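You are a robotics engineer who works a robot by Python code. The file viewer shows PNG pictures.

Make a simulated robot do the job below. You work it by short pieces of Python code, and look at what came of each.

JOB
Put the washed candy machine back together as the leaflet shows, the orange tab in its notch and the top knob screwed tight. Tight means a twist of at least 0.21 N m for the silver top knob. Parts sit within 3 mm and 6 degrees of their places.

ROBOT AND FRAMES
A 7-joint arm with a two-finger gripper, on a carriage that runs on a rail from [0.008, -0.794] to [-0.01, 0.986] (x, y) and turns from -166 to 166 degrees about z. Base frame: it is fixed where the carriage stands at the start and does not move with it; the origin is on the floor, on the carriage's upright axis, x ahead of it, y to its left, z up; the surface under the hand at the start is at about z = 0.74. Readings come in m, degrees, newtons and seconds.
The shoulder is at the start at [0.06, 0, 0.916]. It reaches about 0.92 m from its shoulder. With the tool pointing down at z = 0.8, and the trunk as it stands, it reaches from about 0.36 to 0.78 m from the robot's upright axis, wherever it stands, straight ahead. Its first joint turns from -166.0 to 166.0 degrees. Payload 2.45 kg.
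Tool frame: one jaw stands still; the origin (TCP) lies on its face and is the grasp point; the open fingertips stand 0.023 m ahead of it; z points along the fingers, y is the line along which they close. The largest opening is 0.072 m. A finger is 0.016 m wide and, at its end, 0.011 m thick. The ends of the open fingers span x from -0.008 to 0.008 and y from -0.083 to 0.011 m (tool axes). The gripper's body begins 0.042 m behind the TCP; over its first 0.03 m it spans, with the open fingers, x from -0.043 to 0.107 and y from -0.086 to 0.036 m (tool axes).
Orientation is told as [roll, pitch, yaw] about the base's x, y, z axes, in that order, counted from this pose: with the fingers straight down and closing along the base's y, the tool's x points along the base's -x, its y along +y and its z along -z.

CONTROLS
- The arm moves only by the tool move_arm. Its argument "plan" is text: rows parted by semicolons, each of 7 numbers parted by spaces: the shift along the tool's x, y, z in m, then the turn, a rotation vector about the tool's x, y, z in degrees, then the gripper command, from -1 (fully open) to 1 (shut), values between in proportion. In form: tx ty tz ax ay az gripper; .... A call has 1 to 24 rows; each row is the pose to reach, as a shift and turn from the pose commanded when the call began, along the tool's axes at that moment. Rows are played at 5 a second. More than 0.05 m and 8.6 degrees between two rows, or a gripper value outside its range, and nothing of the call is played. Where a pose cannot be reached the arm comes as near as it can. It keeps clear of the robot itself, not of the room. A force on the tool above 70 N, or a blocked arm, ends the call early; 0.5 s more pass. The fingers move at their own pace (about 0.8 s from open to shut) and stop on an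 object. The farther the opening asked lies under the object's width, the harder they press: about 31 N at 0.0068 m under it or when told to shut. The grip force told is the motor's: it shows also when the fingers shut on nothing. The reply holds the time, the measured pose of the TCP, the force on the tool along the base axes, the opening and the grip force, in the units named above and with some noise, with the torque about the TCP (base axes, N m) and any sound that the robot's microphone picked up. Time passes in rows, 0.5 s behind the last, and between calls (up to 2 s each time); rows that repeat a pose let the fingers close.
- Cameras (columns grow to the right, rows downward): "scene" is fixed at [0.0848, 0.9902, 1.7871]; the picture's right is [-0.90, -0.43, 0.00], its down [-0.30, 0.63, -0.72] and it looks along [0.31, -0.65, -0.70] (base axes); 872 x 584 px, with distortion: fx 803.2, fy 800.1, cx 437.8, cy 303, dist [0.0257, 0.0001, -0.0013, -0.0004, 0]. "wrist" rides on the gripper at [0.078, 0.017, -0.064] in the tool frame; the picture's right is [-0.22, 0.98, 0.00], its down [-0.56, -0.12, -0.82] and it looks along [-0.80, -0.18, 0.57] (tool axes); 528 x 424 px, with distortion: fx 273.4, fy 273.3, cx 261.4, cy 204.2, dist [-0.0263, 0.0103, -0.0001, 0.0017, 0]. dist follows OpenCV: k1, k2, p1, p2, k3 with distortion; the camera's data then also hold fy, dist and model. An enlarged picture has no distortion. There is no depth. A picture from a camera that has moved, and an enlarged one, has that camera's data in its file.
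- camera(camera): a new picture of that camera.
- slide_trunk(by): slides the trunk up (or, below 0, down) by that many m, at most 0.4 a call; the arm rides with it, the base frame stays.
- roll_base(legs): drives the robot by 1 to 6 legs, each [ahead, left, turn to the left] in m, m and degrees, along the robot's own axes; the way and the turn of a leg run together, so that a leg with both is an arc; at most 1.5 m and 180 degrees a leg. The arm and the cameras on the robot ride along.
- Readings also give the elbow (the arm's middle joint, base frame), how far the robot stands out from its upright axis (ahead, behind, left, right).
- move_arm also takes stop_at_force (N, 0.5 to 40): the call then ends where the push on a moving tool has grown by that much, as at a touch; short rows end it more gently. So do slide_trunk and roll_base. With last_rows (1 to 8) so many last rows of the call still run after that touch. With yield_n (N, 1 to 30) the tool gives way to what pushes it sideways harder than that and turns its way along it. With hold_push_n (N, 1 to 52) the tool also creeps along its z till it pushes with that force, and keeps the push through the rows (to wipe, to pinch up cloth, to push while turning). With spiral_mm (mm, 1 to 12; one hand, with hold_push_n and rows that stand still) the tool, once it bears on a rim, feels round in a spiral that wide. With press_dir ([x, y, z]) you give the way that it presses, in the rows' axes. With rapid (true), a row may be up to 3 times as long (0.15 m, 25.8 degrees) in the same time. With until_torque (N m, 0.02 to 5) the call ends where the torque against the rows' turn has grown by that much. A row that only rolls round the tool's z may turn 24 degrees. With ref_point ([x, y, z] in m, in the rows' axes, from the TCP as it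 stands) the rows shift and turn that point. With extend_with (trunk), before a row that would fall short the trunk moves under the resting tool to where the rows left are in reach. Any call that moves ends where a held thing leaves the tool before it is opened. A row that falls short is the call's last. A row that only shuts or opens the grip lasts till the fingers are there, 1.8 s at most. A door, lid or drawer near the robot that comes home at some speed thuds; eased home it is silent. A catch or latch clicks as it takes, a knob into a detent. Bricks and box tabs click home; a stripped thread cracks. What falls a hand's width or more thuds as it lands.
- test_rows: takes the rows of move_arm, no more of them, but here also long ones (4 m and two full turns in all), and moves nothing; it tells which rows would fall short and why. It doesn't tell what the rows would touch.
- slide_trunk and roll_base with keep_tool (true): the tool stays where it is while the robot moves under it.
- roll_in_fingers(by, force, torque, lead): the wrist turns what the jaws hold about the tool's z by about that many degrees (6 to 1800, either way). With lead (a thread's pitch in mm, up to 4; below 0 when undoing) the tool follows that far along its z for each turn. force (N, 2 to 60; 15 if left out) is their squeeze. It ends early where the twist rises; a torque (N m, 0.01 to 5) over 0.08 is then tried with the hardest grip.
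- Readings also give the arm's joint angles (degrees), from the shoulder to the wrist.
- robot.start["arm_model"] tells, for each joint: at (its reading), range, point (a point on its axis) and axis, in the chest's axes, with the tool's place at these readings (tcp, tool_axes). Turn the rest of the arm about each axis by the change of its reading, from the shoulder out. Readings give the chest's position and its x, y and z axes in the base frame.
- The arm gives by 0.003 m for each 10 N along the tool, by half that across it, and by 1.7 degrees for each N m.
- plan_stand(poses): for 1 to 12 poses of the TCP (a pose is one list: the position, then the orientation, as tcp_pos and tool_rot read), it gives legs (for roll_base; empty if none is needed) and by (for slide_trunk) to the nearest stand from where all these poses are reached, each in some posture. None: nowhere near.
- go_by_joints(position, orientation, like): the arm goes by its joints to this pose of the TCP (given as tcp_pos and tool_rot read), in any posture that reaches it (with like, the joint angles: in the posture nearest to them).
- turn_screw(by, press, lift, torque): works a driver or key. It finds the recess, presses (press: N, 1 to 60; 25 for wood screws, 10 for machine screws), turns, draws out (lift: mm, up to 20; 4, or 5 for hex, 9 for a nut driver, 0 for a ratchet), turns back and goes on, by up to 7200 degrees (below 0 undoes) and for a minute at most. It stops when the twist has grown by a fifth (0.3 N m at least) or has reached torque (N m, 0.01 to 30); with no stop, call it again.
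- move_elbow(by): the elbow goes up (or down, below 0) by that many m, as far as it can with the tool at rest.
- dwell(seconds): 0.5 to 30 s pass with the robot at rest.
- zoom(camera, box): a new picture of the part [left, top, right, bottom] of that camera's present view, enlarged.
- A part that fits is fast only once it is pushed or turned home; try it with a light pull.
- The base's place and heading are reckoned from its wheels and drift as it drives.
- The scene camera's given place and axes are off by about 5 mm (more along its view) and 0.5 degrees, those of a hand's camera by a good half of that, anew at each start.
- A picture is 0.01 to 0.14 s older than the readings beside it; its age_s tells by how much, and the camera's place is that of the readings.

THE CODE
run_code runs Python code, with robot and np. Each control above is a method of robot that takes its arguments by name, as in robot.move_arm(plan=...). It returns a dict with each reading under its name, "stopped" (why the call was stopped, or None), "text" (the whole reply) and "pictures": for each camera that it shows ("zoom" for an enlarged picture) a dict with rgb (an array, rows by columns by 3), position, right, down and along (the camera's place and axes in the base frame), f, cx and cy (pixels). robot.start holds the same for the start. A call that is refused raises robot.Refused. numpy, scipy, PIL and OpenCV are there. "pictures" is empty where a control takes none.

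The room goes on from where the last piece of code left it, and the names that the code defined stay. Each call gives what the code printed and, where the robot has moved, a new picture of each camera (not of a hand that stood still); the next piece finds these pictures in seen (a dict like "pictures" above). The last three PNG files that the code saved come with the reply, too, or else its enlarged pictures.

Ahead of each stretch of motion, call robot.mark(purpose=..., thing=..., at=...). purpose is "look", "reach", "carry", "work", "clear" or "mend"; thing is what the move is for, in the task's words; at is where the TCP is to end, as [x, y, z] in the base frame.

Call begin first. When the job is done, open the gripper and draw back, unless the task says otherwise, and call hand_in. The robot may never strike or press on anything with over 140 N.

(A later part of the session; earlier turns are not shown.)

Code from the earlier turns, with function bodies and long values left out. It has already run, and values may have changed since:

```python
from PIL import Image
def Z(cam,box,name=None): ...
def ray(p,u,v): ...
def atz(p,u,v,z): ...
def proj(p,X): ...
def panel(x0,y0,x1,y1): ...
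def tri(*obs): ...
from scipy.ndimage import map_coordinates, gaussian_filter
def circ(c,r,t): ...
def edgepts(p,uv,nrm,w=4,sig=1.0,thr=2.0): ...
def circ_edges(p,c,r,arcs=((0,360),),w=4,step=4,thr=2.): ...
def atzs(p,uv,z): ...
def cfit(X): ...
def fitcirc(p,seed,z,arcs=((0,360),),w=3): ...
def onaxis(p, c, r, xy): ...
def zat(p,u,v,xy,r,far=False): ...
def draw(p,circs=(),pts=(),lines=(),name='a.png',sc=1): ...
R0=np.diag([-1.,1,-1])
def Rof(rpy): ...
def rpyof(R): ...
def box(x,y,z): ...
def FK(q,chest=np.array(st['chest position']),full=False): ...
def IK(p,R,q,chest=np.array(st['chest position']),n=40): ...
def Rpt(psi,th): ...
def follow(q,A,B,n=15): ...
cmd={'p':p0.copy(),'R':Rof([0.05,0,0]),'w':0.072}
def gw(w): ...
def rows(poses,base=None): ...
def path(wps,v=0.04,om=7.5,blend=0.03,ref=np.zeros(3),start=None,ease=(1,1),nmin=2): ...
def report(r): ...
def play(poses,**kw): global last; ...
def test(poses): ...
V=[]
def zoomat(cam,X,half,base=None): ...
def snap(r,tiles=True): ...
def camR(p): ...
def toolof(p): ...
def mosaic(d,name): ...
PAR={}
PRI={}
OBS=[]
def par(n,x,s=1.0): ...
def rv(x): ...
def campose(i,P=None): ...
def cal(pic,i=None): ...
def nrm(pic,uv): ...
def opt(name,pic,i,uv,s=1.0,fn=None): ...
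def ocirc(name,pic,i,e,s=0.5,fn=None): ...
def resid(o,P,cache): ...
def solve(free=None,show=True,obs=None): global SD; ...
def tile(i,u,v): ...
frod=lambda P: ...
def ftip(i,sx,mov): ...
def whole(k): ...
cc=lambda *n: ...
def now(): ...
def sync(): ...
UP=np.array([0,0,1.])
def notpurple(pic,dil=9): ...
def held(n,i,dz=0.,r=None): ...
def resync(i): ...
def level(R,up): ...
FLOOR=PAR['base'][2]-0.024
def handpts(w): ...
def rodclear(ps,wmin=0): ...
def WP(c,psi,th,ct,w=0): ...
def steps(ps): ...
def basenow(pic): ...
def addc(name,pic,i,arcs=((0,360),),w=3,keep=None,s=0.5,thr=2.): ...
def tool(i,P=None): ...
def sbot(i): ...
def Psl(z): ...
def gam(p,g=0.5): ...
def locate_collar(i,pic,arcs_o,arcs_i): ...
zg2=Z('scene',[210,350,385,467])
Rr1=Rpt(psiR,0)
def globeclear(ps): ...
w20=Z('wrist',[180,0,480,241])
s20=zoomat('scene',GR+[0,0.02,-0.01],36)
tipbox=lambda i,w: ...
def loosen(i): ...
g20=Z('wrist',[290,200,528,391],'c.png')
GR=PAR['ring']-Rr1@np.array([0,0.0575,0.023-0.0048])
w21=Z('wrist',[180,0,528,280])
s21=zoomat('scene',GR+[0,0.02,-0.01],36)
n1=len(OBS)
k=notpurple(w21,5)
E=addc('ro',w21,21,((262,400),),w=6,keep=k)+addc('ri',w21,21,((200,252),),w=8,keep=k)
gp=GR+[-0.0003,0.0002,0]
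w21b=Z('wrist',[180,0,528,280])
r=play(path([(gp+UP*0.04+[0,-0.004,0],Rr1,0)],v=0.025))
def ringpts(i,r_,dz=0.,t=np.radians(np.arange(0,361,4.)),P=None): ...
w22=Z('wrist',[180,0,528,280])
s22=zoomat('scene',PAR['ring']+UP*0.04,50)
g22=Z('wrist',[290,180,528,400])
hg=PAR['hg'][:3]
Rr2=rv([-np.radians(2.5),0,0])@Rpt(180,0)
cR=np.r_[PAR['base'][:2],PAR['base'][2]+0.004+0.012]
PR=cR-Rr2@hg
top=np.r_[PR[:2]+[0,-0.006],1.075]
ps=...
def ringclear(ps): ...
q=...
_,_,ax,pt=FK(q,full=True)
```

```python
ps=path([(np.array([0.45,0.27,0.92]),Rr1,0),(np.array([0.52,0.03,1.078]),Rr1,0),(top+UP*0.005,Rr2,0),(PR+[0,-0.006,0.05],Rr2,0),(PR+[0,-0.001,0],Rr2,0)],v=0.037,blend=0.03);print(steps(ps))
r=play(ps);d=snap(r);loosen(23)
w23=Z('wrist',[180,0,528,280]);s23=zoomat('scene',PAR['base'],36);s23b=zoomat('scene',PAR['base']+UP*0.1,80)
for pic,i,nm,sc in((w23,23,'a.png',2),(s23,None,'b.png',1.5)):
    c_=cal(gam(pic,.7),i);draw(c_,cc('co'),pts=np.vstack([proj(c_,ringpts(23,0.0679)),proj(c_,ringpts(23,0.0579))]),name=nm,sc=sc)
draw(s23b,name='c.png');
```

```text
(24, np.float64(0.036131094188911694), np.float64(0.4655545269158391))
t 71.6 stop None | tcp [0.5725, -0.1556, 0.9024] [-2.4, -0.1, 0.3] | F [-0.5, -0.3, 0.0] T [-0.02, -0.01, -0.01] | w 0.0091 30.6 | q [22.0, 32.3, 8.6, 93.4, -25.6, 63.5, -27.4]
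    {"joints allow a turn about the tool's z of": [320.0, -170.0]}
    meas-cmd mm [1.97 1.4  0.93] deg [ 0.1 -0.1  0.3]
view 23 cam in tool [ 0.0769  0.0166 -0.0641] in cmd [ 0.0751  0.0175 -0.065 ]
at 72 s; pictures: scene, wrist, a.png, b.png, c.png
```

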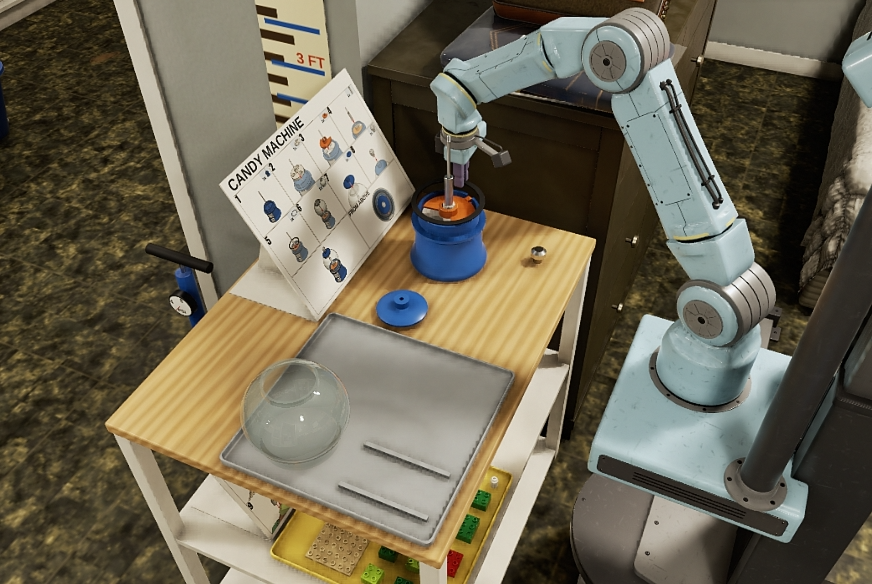

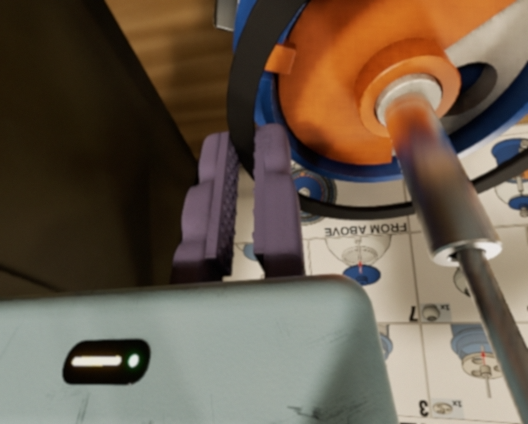

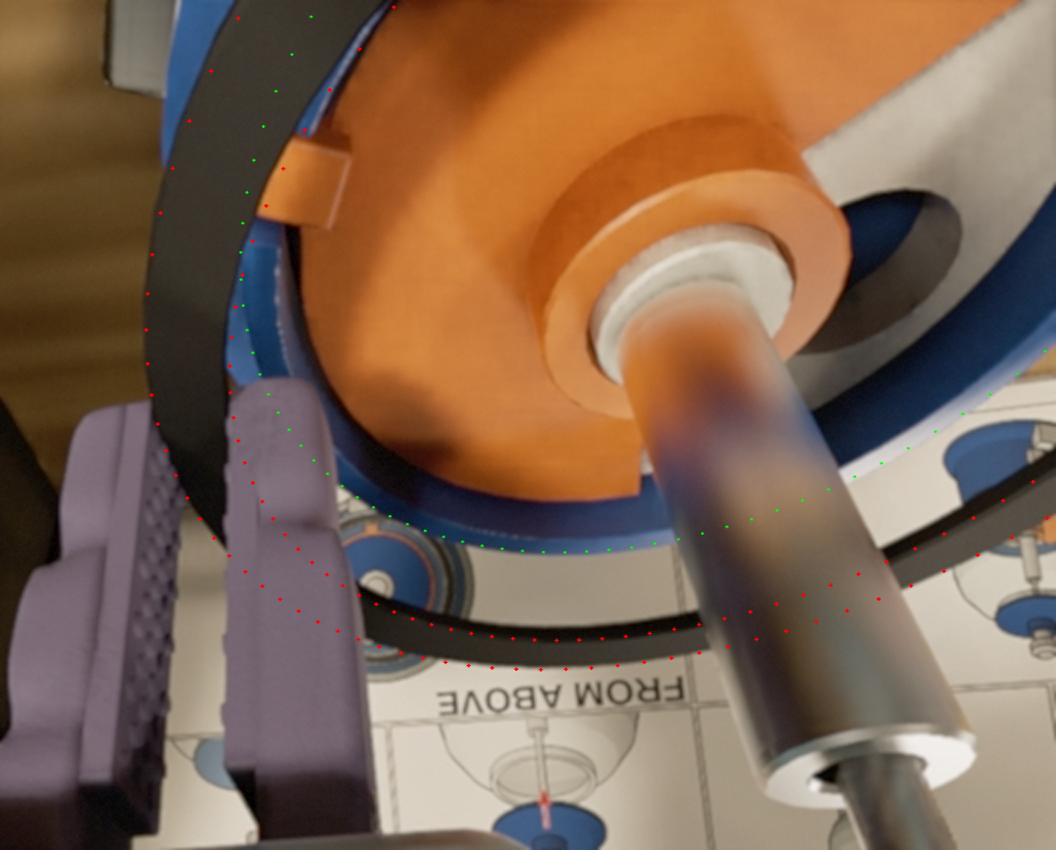

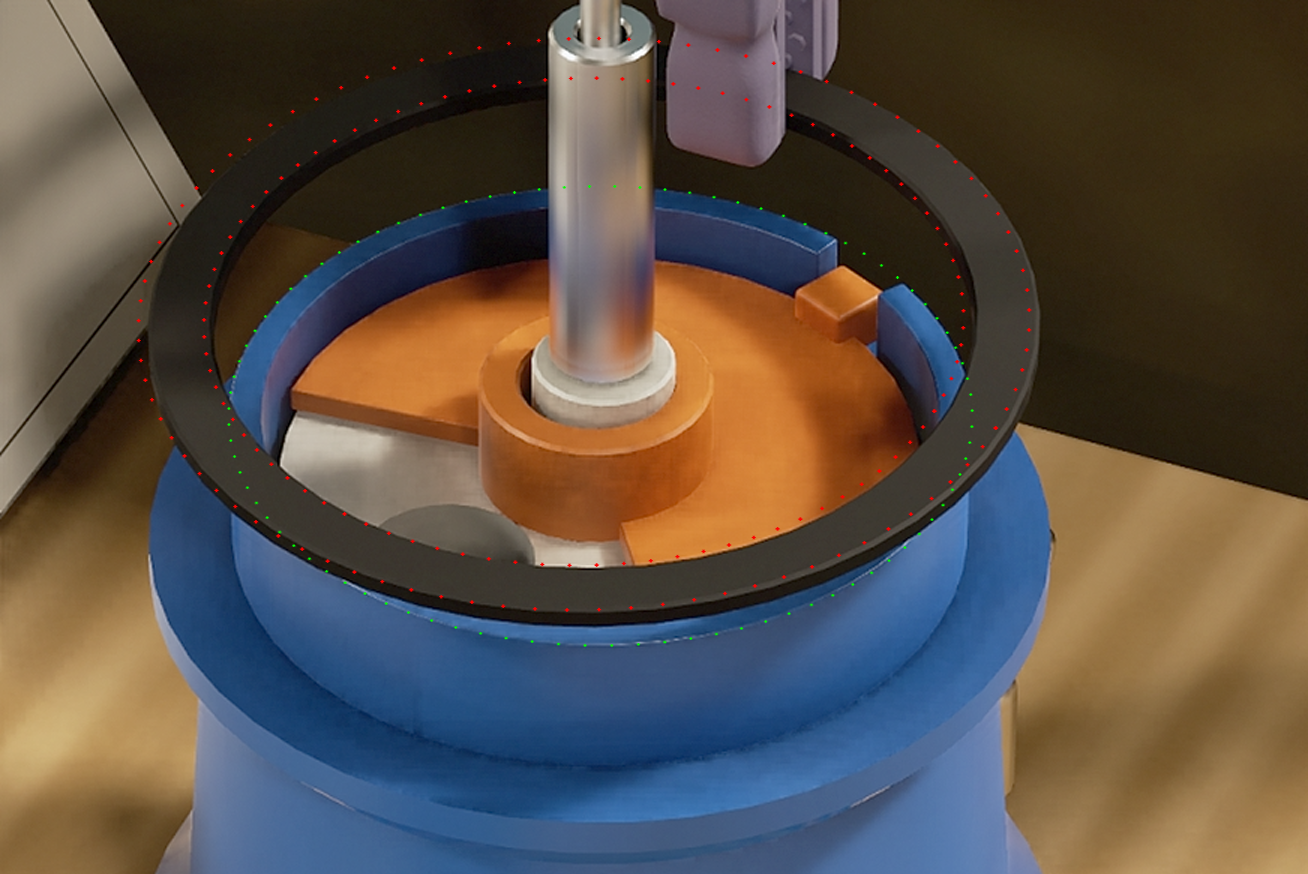

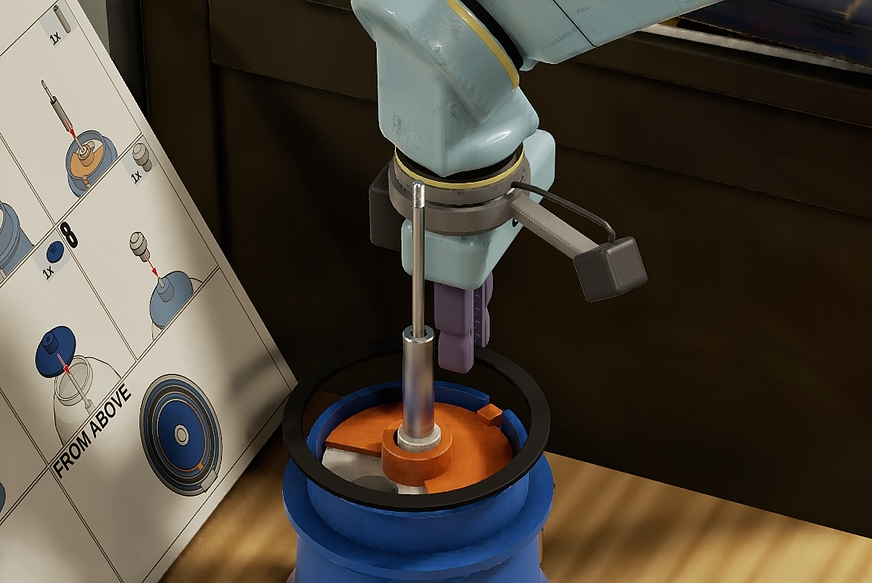

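```python
_resid0=resid
def resid(o,P,cache):
    if o['k']!='t':return _resid0(o,P,cache)
    if o['i'] not in cache: cache[o['i']]=campose(o['i'],P)
    c,R=cache[o['i']];C,Rc,rad=o['fn'](P);c=Rc.T@(c-C);R=Rc.T@R
    D=o['d']@R.T;t=-c[2]/D[:,2];Q=c[:2]+t[:,None]*D[:,:2];rr=np.hypot(Q[:,0],Q[:,1]);u=Q/rr[:,None]
    g=np.c_[u,-(u*D[:,:2]).sum(1)/D[:,2]]@R
    return (rr-rad)/(t*np.hypot(g[:,0],g[:,1]))/o['s']
def tcirc(n,i,rad,dz=0.):
    def f(P):
        p,R=tool(i,P);h=P[n];Rh=R@rv([h[3],h[4],0])@R0
        return p+R@h[:3]+Rh[:,2]*(dz(P) if callable(dz) else dz),Rh,(rad(P) if callable(rad) else rad)
    return f
def tpts(fn,t=np.radians(np.arange(0,360,4.))):
    C,Rc,rad=fn(PAR);return C+np.c_[rad*np.cos(t),rad*np.sin(t),0*t]@Rc.T
def addt(name,fn,pic,i,arcs,w=3,keep=None,s=0.5,thr=2.):
    t=np.radians(np.concatenate([np.arange(a0,a1,4.) for a0,a1 in arcs]));c_=cal(pic,i)
    uv=proj(c_,tpts(fn,t));tg=proj(c_,tpts(fn,t+1e-3))-uv;tg/=np.linalg.norm(tg,axis=1)[:,None]
    e=edgepts(c_,uv,np.stack([tg[:,1],-tg[:,0]],1),w,thr=thr)[0]
    if keep is not None and len(e): e=e[[bool(keep(u,v)) for u,v in e]]
    if len(e)<2: print('no edge',name);return []
    OBS.append(dict(k='t',n=name,i=i,d=nrm(pic,e),s=s/pic['f']*np.sqrt(max(len(e),6)/6),fn=fn,f=pic['f']));return list(e)
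def ringobs(i,wp,sp,w,base=True):
    k=notpurple(wp,5)
    Ew=addt('ro',tcirc('hg',i,0.0679),wp,i,((262,368),),w,k)+addt('ri',tcirc('hg',i,0.0579),wp,i,((200,252),),w,k)
    if base:
        Ew+=addc('co',wp,i,((315,358),(30,60)),w)
        Es=addt('ri',tcirc('hg',i,0.0579),sp,None,((35,185),),w)+addt('rb',tcirc('hg',i,0.0679,lambda P:-P['rt'][0]),sp,None,((40,180),),w)
    else:
        Es=addt('ri',tcirc('hg',i,0.0579),sp,None,((30,205),),w)+addt('ro',tcirc('hg',i,0.0679),sp,None,((210,250),(295,385)),w)+addt('rb',tcirc('hg',i,0.0679,lambda P:-P['rt'][0]),sp,None,((40,200),),w)
    return Ew,Es
par('rt',[0.003],0.001)
n1=len(OBS)
for w in (8,3):
    del OBS[n1:]
    ringobs(22,w22,s22,w,False);Ew,Es=ringobs(23,w23,s23,w)
    solve(free=['hg','rt','v22','v23'],obs=OBS[n1:])
C,Rc,_=tcirc('hg',23,0)(PAR);print('ring-collar',(C-PAR['base'])*1e3,'normal',Rc[:,2])
draw(cal(gam(w23,.7),23),cc('co'),Ew,lines=[tpts(tcirc('hg',23,0.0579))],name='a.png',sc=1.5);draw(cal(gam(s23,.7)),cc('co'),Es,lines=[tpts(tcirc('hg',23,0.0579))],name='b.png');
```

```text
cost 137.8
hg [-0.13 57.26 18.85 -6.31 -1.99] +- [0.3  0.12 0.29 1.72 1.77]
rt [2.85] +- [0.09]
v22 [ 0.06  0.19 -0.93  0.18  0.45 -0.  ] +- [0.32 0.34 0.57 0.96 0.95 1.  ]
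v23 [-2.39  2.21  1.86 -0.45 -0.37  0.1 ] +- [0.25 0.31 0.29 0.95 0.93 1.  ]
[('ri', 22, 1.7), ('ro', 23, 1.9), ('ri', 23, 3.2), ('co', 23, 3.4)]
cost 12.6
hg [ 0.72 57.58 18.31 -5.94 -1.99] +- [0.27 0.11 0.28 1.67 1.72]
rt [2.86] +- [0.09]
v22 [ 0.87 -0.06 -1.36  0.31  0.52 -0.03] +- [0.3  0.33 0.56 0.95 0.95 1.  ]
v23 [-0.84  0.33 -0.02 -0.6  -0.54  0.04] +- [0.27 0.43 0.39 0.95 0.93 1.  ]
[]
ring-collar [ 1.4325 -0.1845 16.8764] normal [-0.0051  0.0358  0.9993]
at 72 s; pictures: a.png, b.png
```

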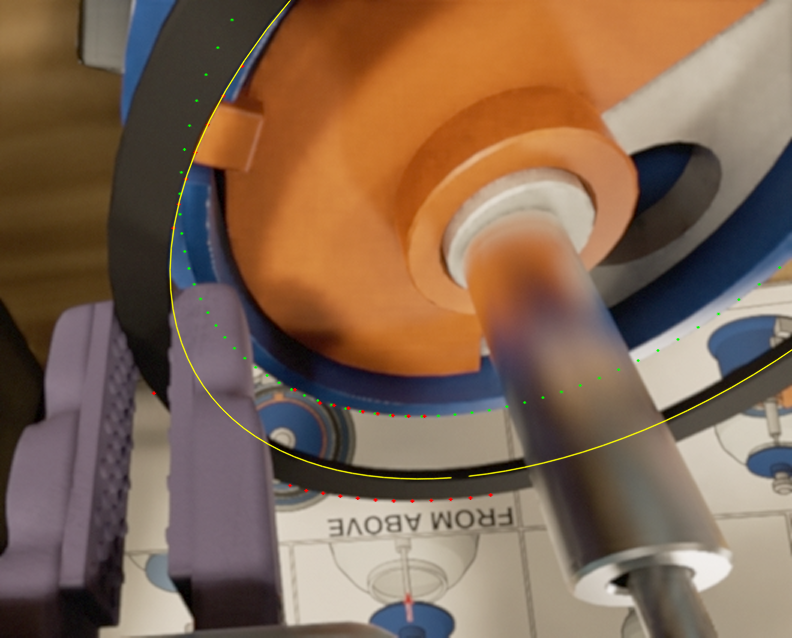

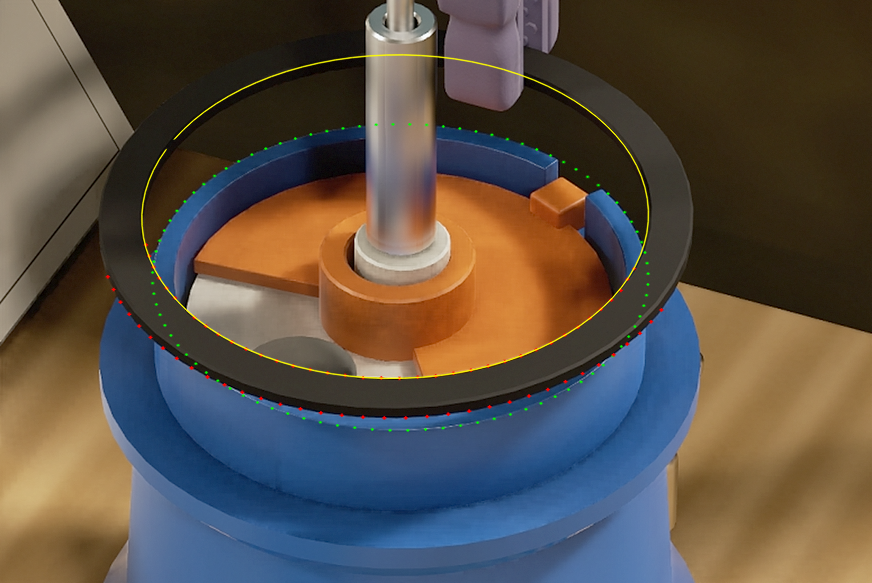

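```python
resync(23)
Rr3=rv([-np.radians(1.0),0.004,0])@cmd['R']
def Prg(h,dy=0.0003): return PAR['base']+[0,dy,h]-Rr3@PAR['hg'][:3]
r=play([(Prg(0.013),Rr3,0),(Prg(0.009),Rr3,0),(Prg(0.008),Rr3,0)])
def ringlook():
    snap(last,False);i=len(V)-1;loosen(i);p,R=V[i]['T']
    PAR['v%d'%i][:3]=cmd['p']-p;PRI['v%d'%i]=(np.r_[0.6*(cmd['p']-p),0,0,0],PRI['v%d'%i][1])
    wp=Z('wrist',[180,0,528,280]);sp=zoomat('scene',PAR['base'],36);n1=len(OBS)
    for w in (5,3):
        del OBS[n1:];Ew,Es=ringobs(i,wp,sp,w);solve(free=['v%d'%i],obs=OBS[n1:],show=(w==3))
    C,Rc,_=tcirc('hg',i,0)(PAR);print('ring-collar',(C-PAR['base'])*1e3,'normal',Rc[:,2])
    draw(cal(gam(wp,.7),i),cc('co'),Ew,lines=[tpts(tcirc('hg',i,0.0579))],name='a.png',sc=1.5);draw(cal(gam(sp,.7)),cc('co'),Es,name='b.png',sc=1.5);return i
i=ringlook()
```

```text
t 72.4 stop None | tcp [0.5706, -0.1547, 0.8952] [-3.5, 0.4, 0.2] | F [0.7, 0.3, -0.8] T [-0.02, 0.0, 0.02] | w 0.0091 30.8 | q [21.1, 32.5, 7.9, 94.4, -26.4, 62.2, -25.9]
    {"joints allow a turn about the tool's z of": [320.0, -170.0]}
    meas-cmd mm [-0.96  0.44  0.86] deg [-0.11  0.33 -0.1 ]
view 24 cam in tool [ 0.0781  0.0171 -0.0628] in cmd [ 0.0786  0.0177 -0.0641]
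cost 18.7
cost 11.5
v24 [-0.02 -0.46  1.37 -1.07 -1.09  0.03] +- [0.11 0.12 0.15 0.9  0.86 1.  ]
[]
ring-collar [-0.8067 -0.0101  8.8258] normal [0.0018 0.0541 0.9985]
at 72 s; pictures: scene, wrist, a.png, b.png
```

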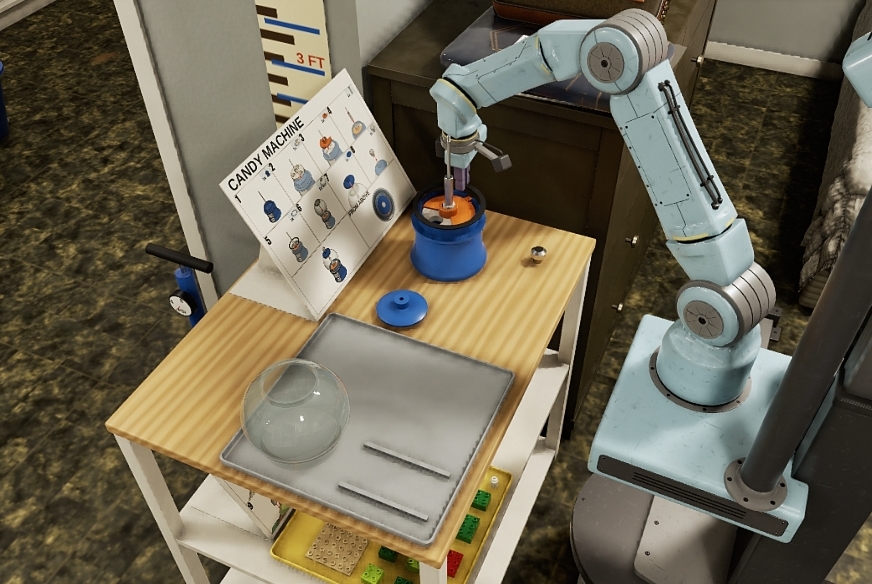

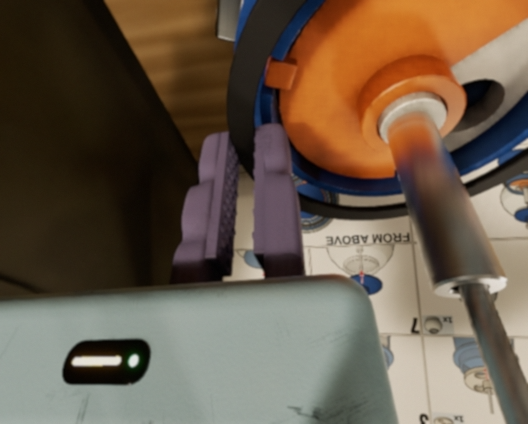

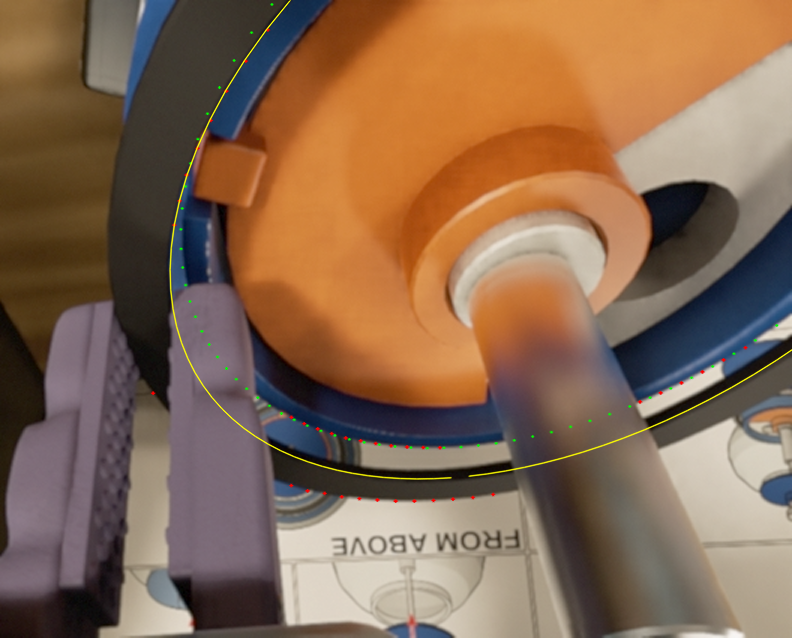

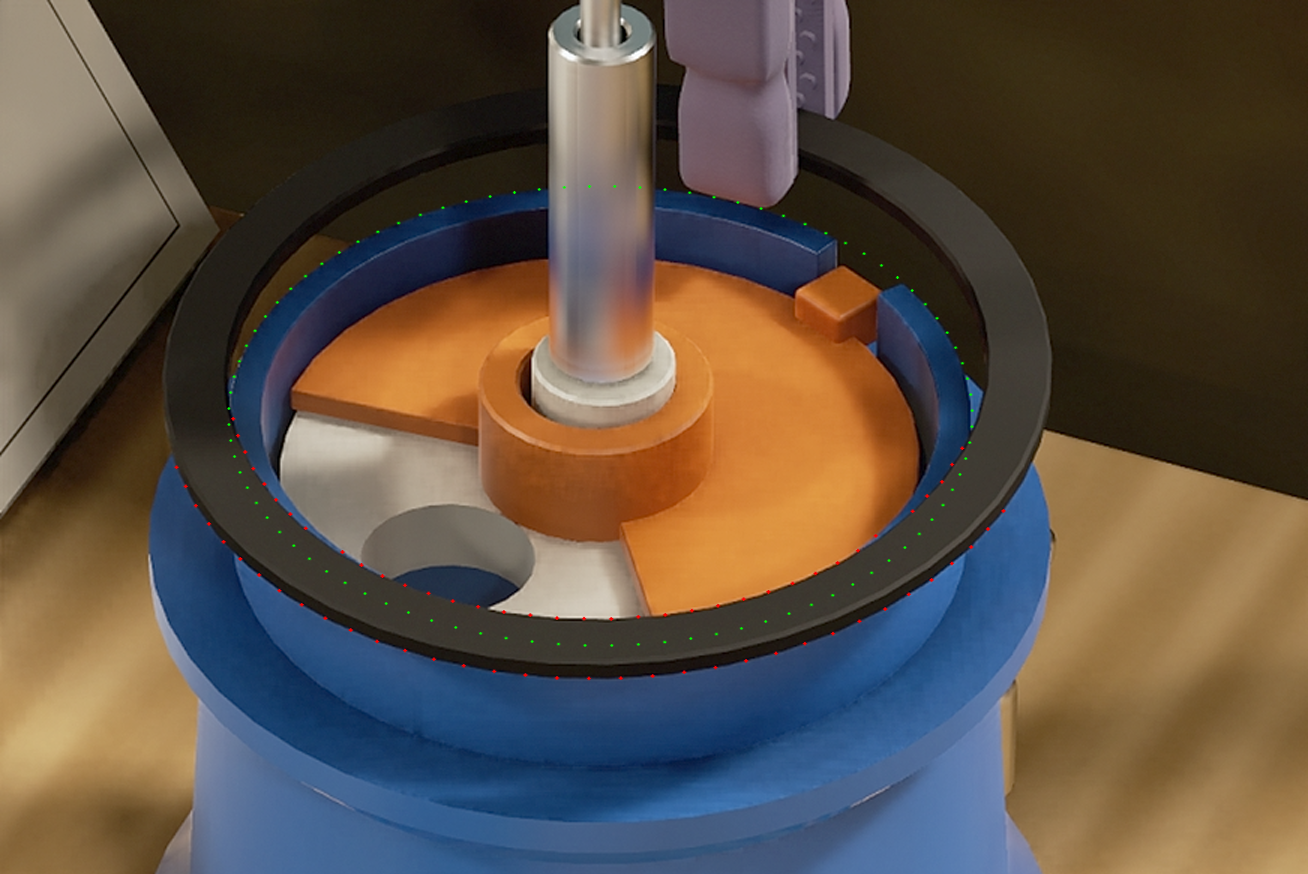

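```python
resync(24);Rr3=cmd['R']
r=play([(Prg(h,dy),Rr3,0) for h,dy in ((0.0075,0.0004),(0.0055,0.0004),(0.0035,0.0002),(0.0024,0.0))],stop_at_force=4)
i=ringlook()
```

```text
t 73.6 stop None | tcp [0.5708, -0.1559, 0.8879] [-3.5, 0.4, 0.2] | F [0.0, -0.4, -0.4] T [0.03, 0.0, -0.03] | w 0.0091 30.5 | q [21.1, 33.1, 7.8, 94.7, -26.2, 61.1, -25.4]
    {"joints allow a turn about the tool's z of": [320.0, -170.0]}
    meas-cmd mm [-0.74 -0.47 -0.89] deg [-0.06  0.17 -0.01]
view 25 cam in tool [ 0.0776  0.017  -0.064 ] in cmd [ 0.0781  0.0166 -0.0633]
cost 100.5
cost 13.4
v25 [ 0.41  0.21  0.39  0.14  0.69 -0.03] +- [0.11 0.11 0.14 0.93 0.9  1.  ]
[('ri', None, 1.0)]
ring-collar [ 0.1818 -0.4618  1.7373] normal [0.004  0.0538 0.9985]
at 74 s; pictures: scene, wrist, a.png, b.png
```

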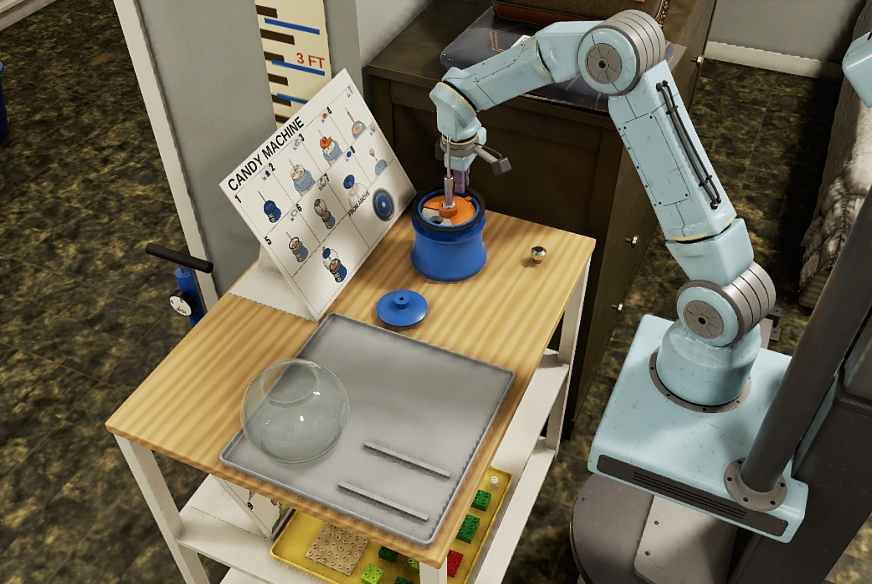

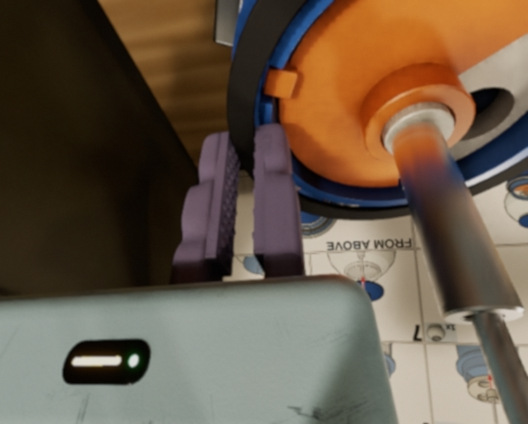

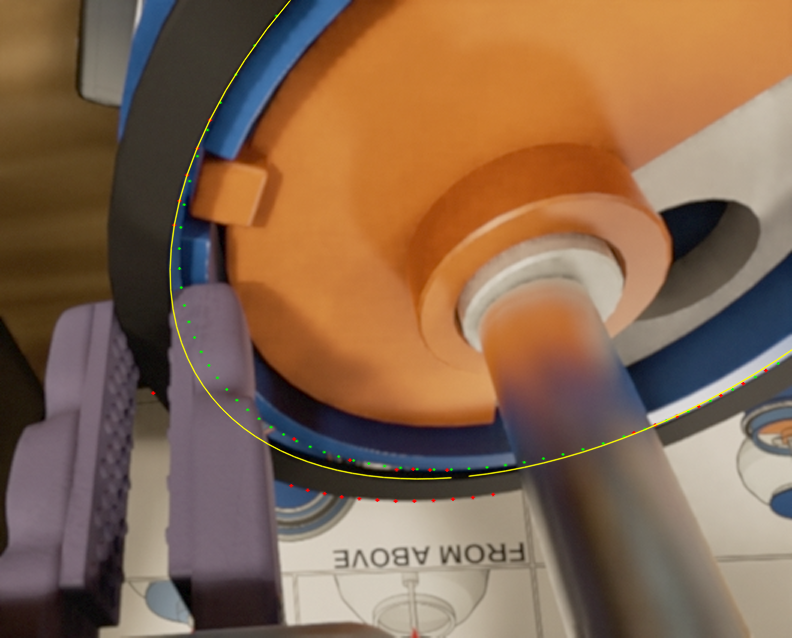

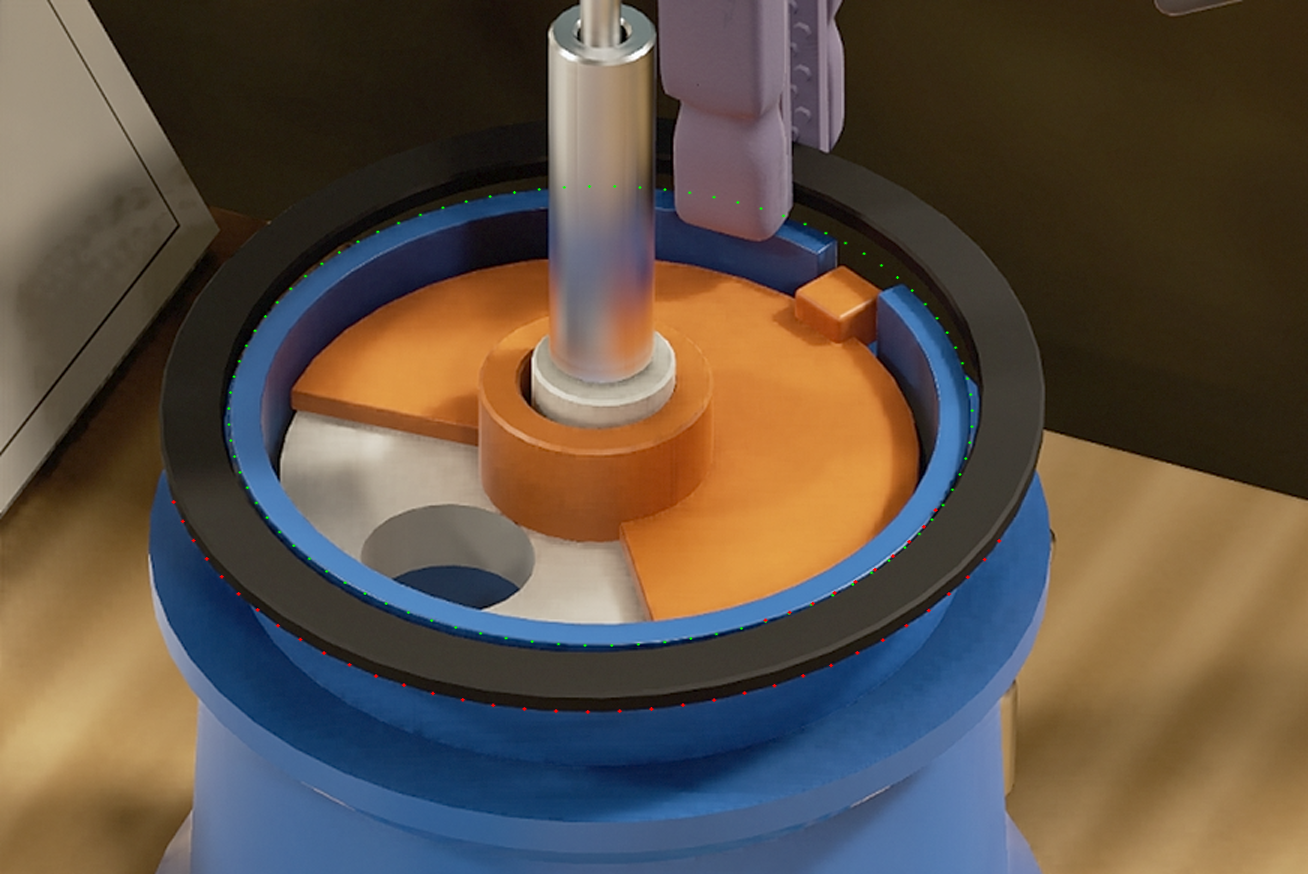

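```python
resync(25)
robot.mark(purpose='clear',thing='black ring',at=list(cmd['p']+UP*0.006))
r=play([(cmd['p'],cmd['R'],0.02),(cmd['p']+[0,0.0007,0.001],cmd['R'],0.02)])
s26=zoomat('scene',PAR['base']-UP*0.015,36);draw(cal(gam(s26,.7)),[(np.r_[PAR['base'][:2],FLOOR+0.003],0.068)]+cc('co'),name='a.png',sc=1.5);
```

```text
t 74.5 stop None | tcp [0.5716, -0.1554, 0.8885] [-3.4, 0.4, 0.3] | F [0.1, 0.5, 0.0] T [0.01, -0.01, 0.01] | w 0.0205 0.0 | q [21.1, 33.0, 7.8, 94.7, -26.2, 61.3, -25.4]
    {"joints allow a turn about the tool's z of": [320.0, -170.0]}
    meas-cmd mm [-0.27 -0.21 -0.61] deg [ 0.03  0.04 -0.01]
at 75 s; pictures: scene, wrist, a.png
```

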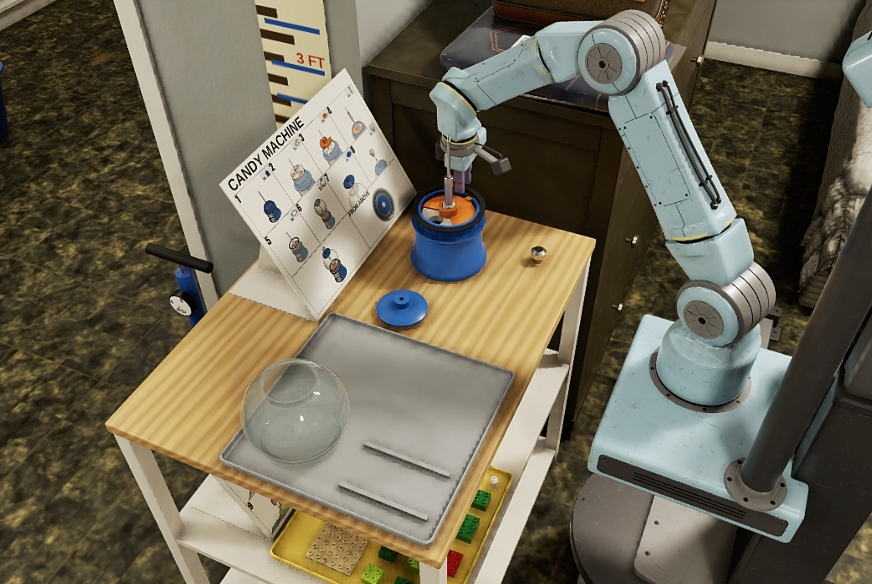

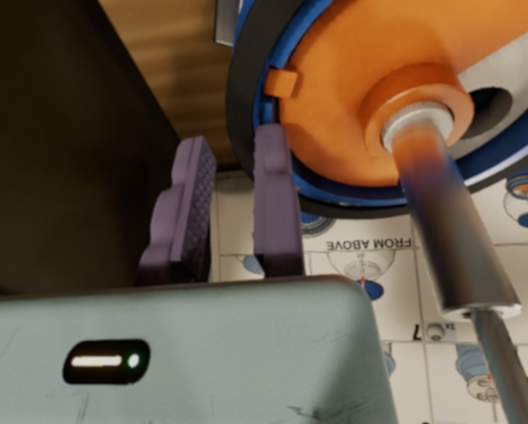

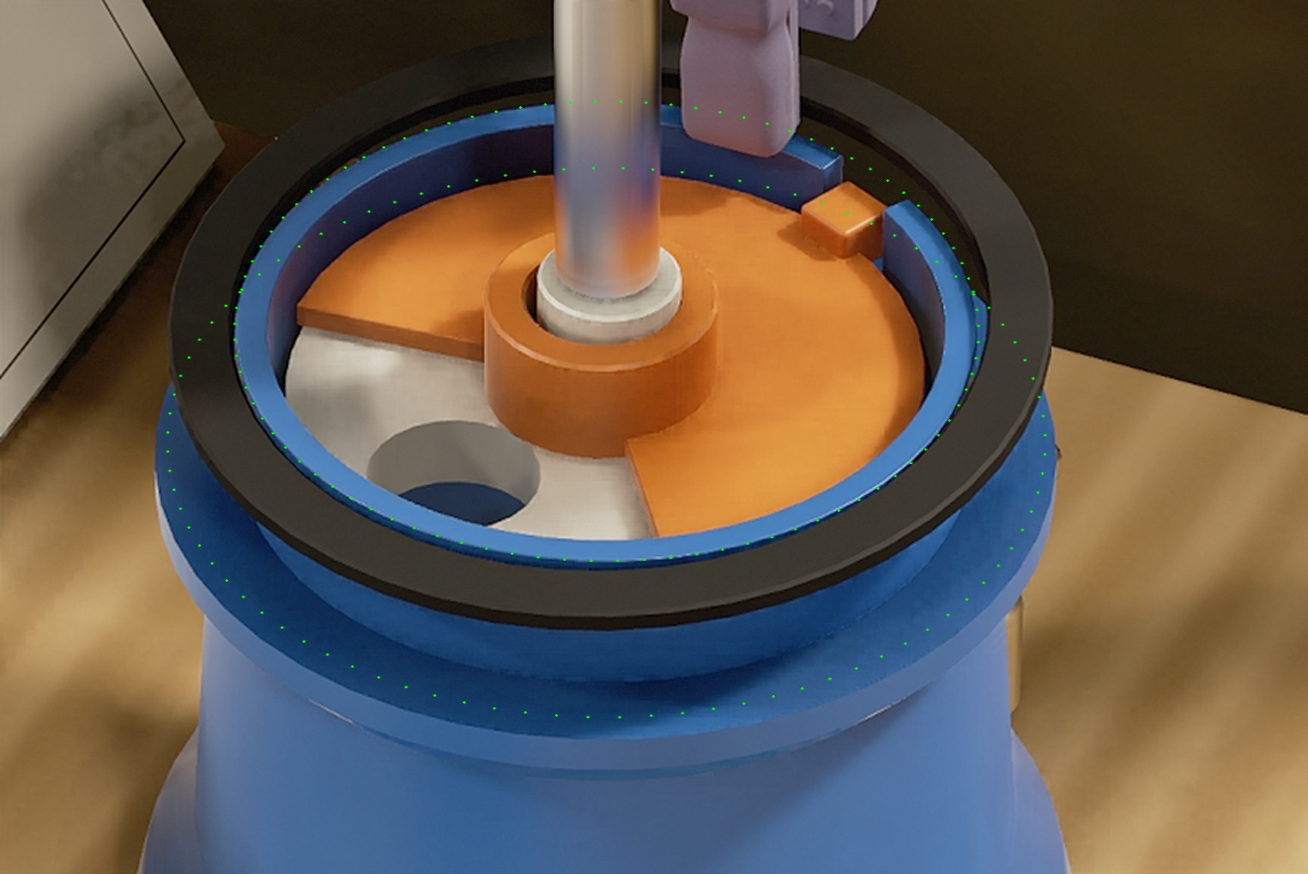

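```python
Rr4=rv([np.radians(0.8),0,0])@cmd['R']
r=play([(cmd['p']+[0,0.001,0.0005],cmd['R'],0.02),(cmd['p']+[0,0.0022,0.001],Rr4,0.02)])
s26=zoomat('scene',PAR['base']-UP*0.015,36);draw(cal(gam(s26,.7)),[(np.r_[PAR['base'][:2],FLOOR+0.003],0.068)]+cc('co'),name='a.png',sc=1.5);
```

```text
t 75.3 stop None | tcp [0.5701, -0.1536, 0.8909] [-2.8, 0.1, 0.3] | F [0.1, -0.7, -0.1] T [0.02, 0.03, 0.02] | w 0.0205 0.2 | q [21.3, 32.7, 8.2, 95.0, -25.6, 61.3, -25.6]
    {"joints allow a turn about the tool's z of": [320.0, -170.0]}
    meas-cmd mm [-1.77 -0.61  0.79] deg [-0.17 -0.26 -0.02]
at 75 s; pictures: scene, wrist, a.png
```

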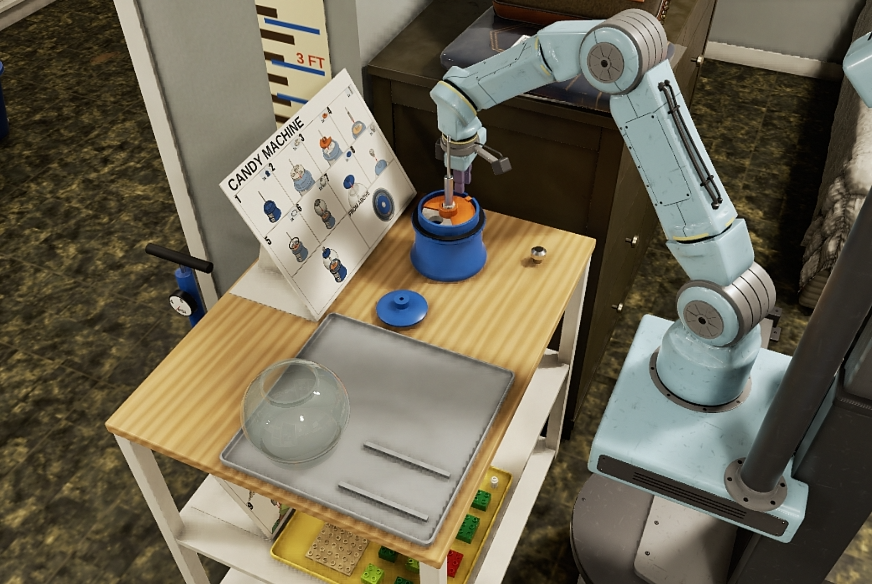

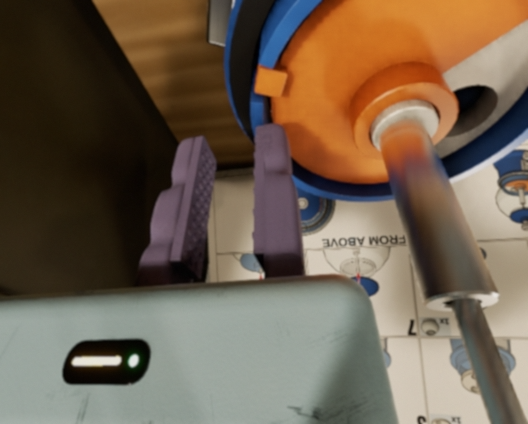

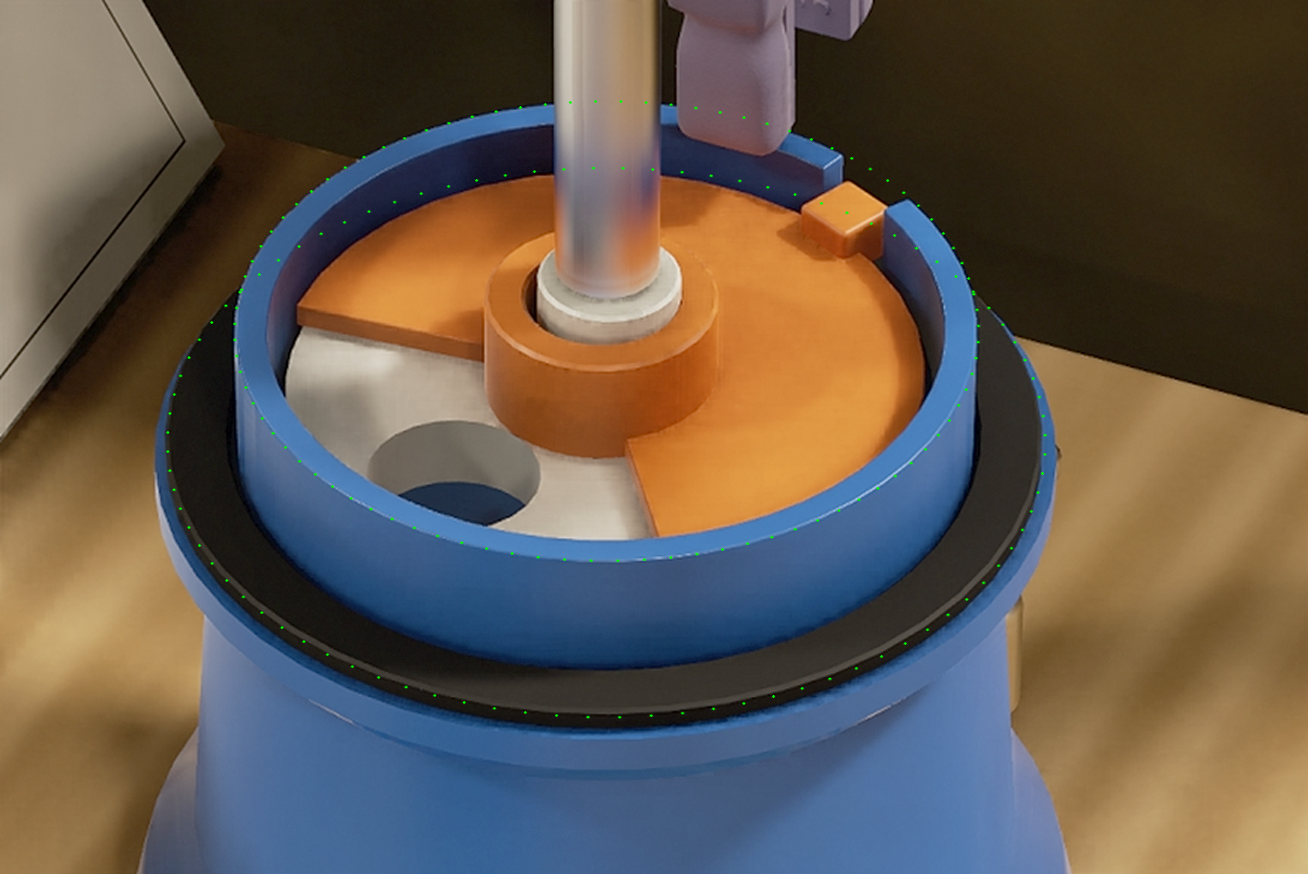

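```python
zg3=Z('scene',[250,352,340,412])
c,r_,e,res=fitcirc(cal(zg3),proj(cal(zg3),circ([0.6027,0.394,0.885],0.043,np.radians([0.,90,180,270]))),0.885,arcs=((20,220),));print(c,r_,res)
c2,r2,e2,res=fitcirc(cal(zg3),proj(cal(zg3),circ(c,0.039,np.radians([0.,90,180,270]))),0.885,arcs=((20,220),));print(c2,r2,res)
print('neck bottom',zat(cal(zg2),570/1.5,430/1.5,c,r_))
def enh(p,k=2.5):
    q={a:v for a,v in p.items() if a!='_g'};im=p['rgb'].astype(float);m=gaussian_filter(im,(25,25,0));q['rgb']=np.clip(m+(im-m)*k,0,255).astype(np.uint8);return q
draw(cal(enh(zg3)),[(c,r_),(c2,r2)],name='a.png',sc=1.5)
cs_=[(np.r_[c[:2],0.7445],0.0635),(np.r_[c[:2],0.7445],0.0595),(np.r_[c[:2],0.815],0.083),(c,r_)]
Image.fromarray(np.hstack([draw(cal(enh(g20),20),cs_,name=None,sc=1.7),draw(cal(enh(g22),22),cs_,name=None,sc=1.7)])).save('b.png')
```

```text
[0.6037 0.3931 0.885 ] 0.04339176671610879 5.7107205286337226e-05
[0.6038 0.3936 0.885 ] 0.03891741914953468 2.448364759227717e-05
neck bottom 0.8751904234108597
at 75 s; pictures: a.png, b.png
```

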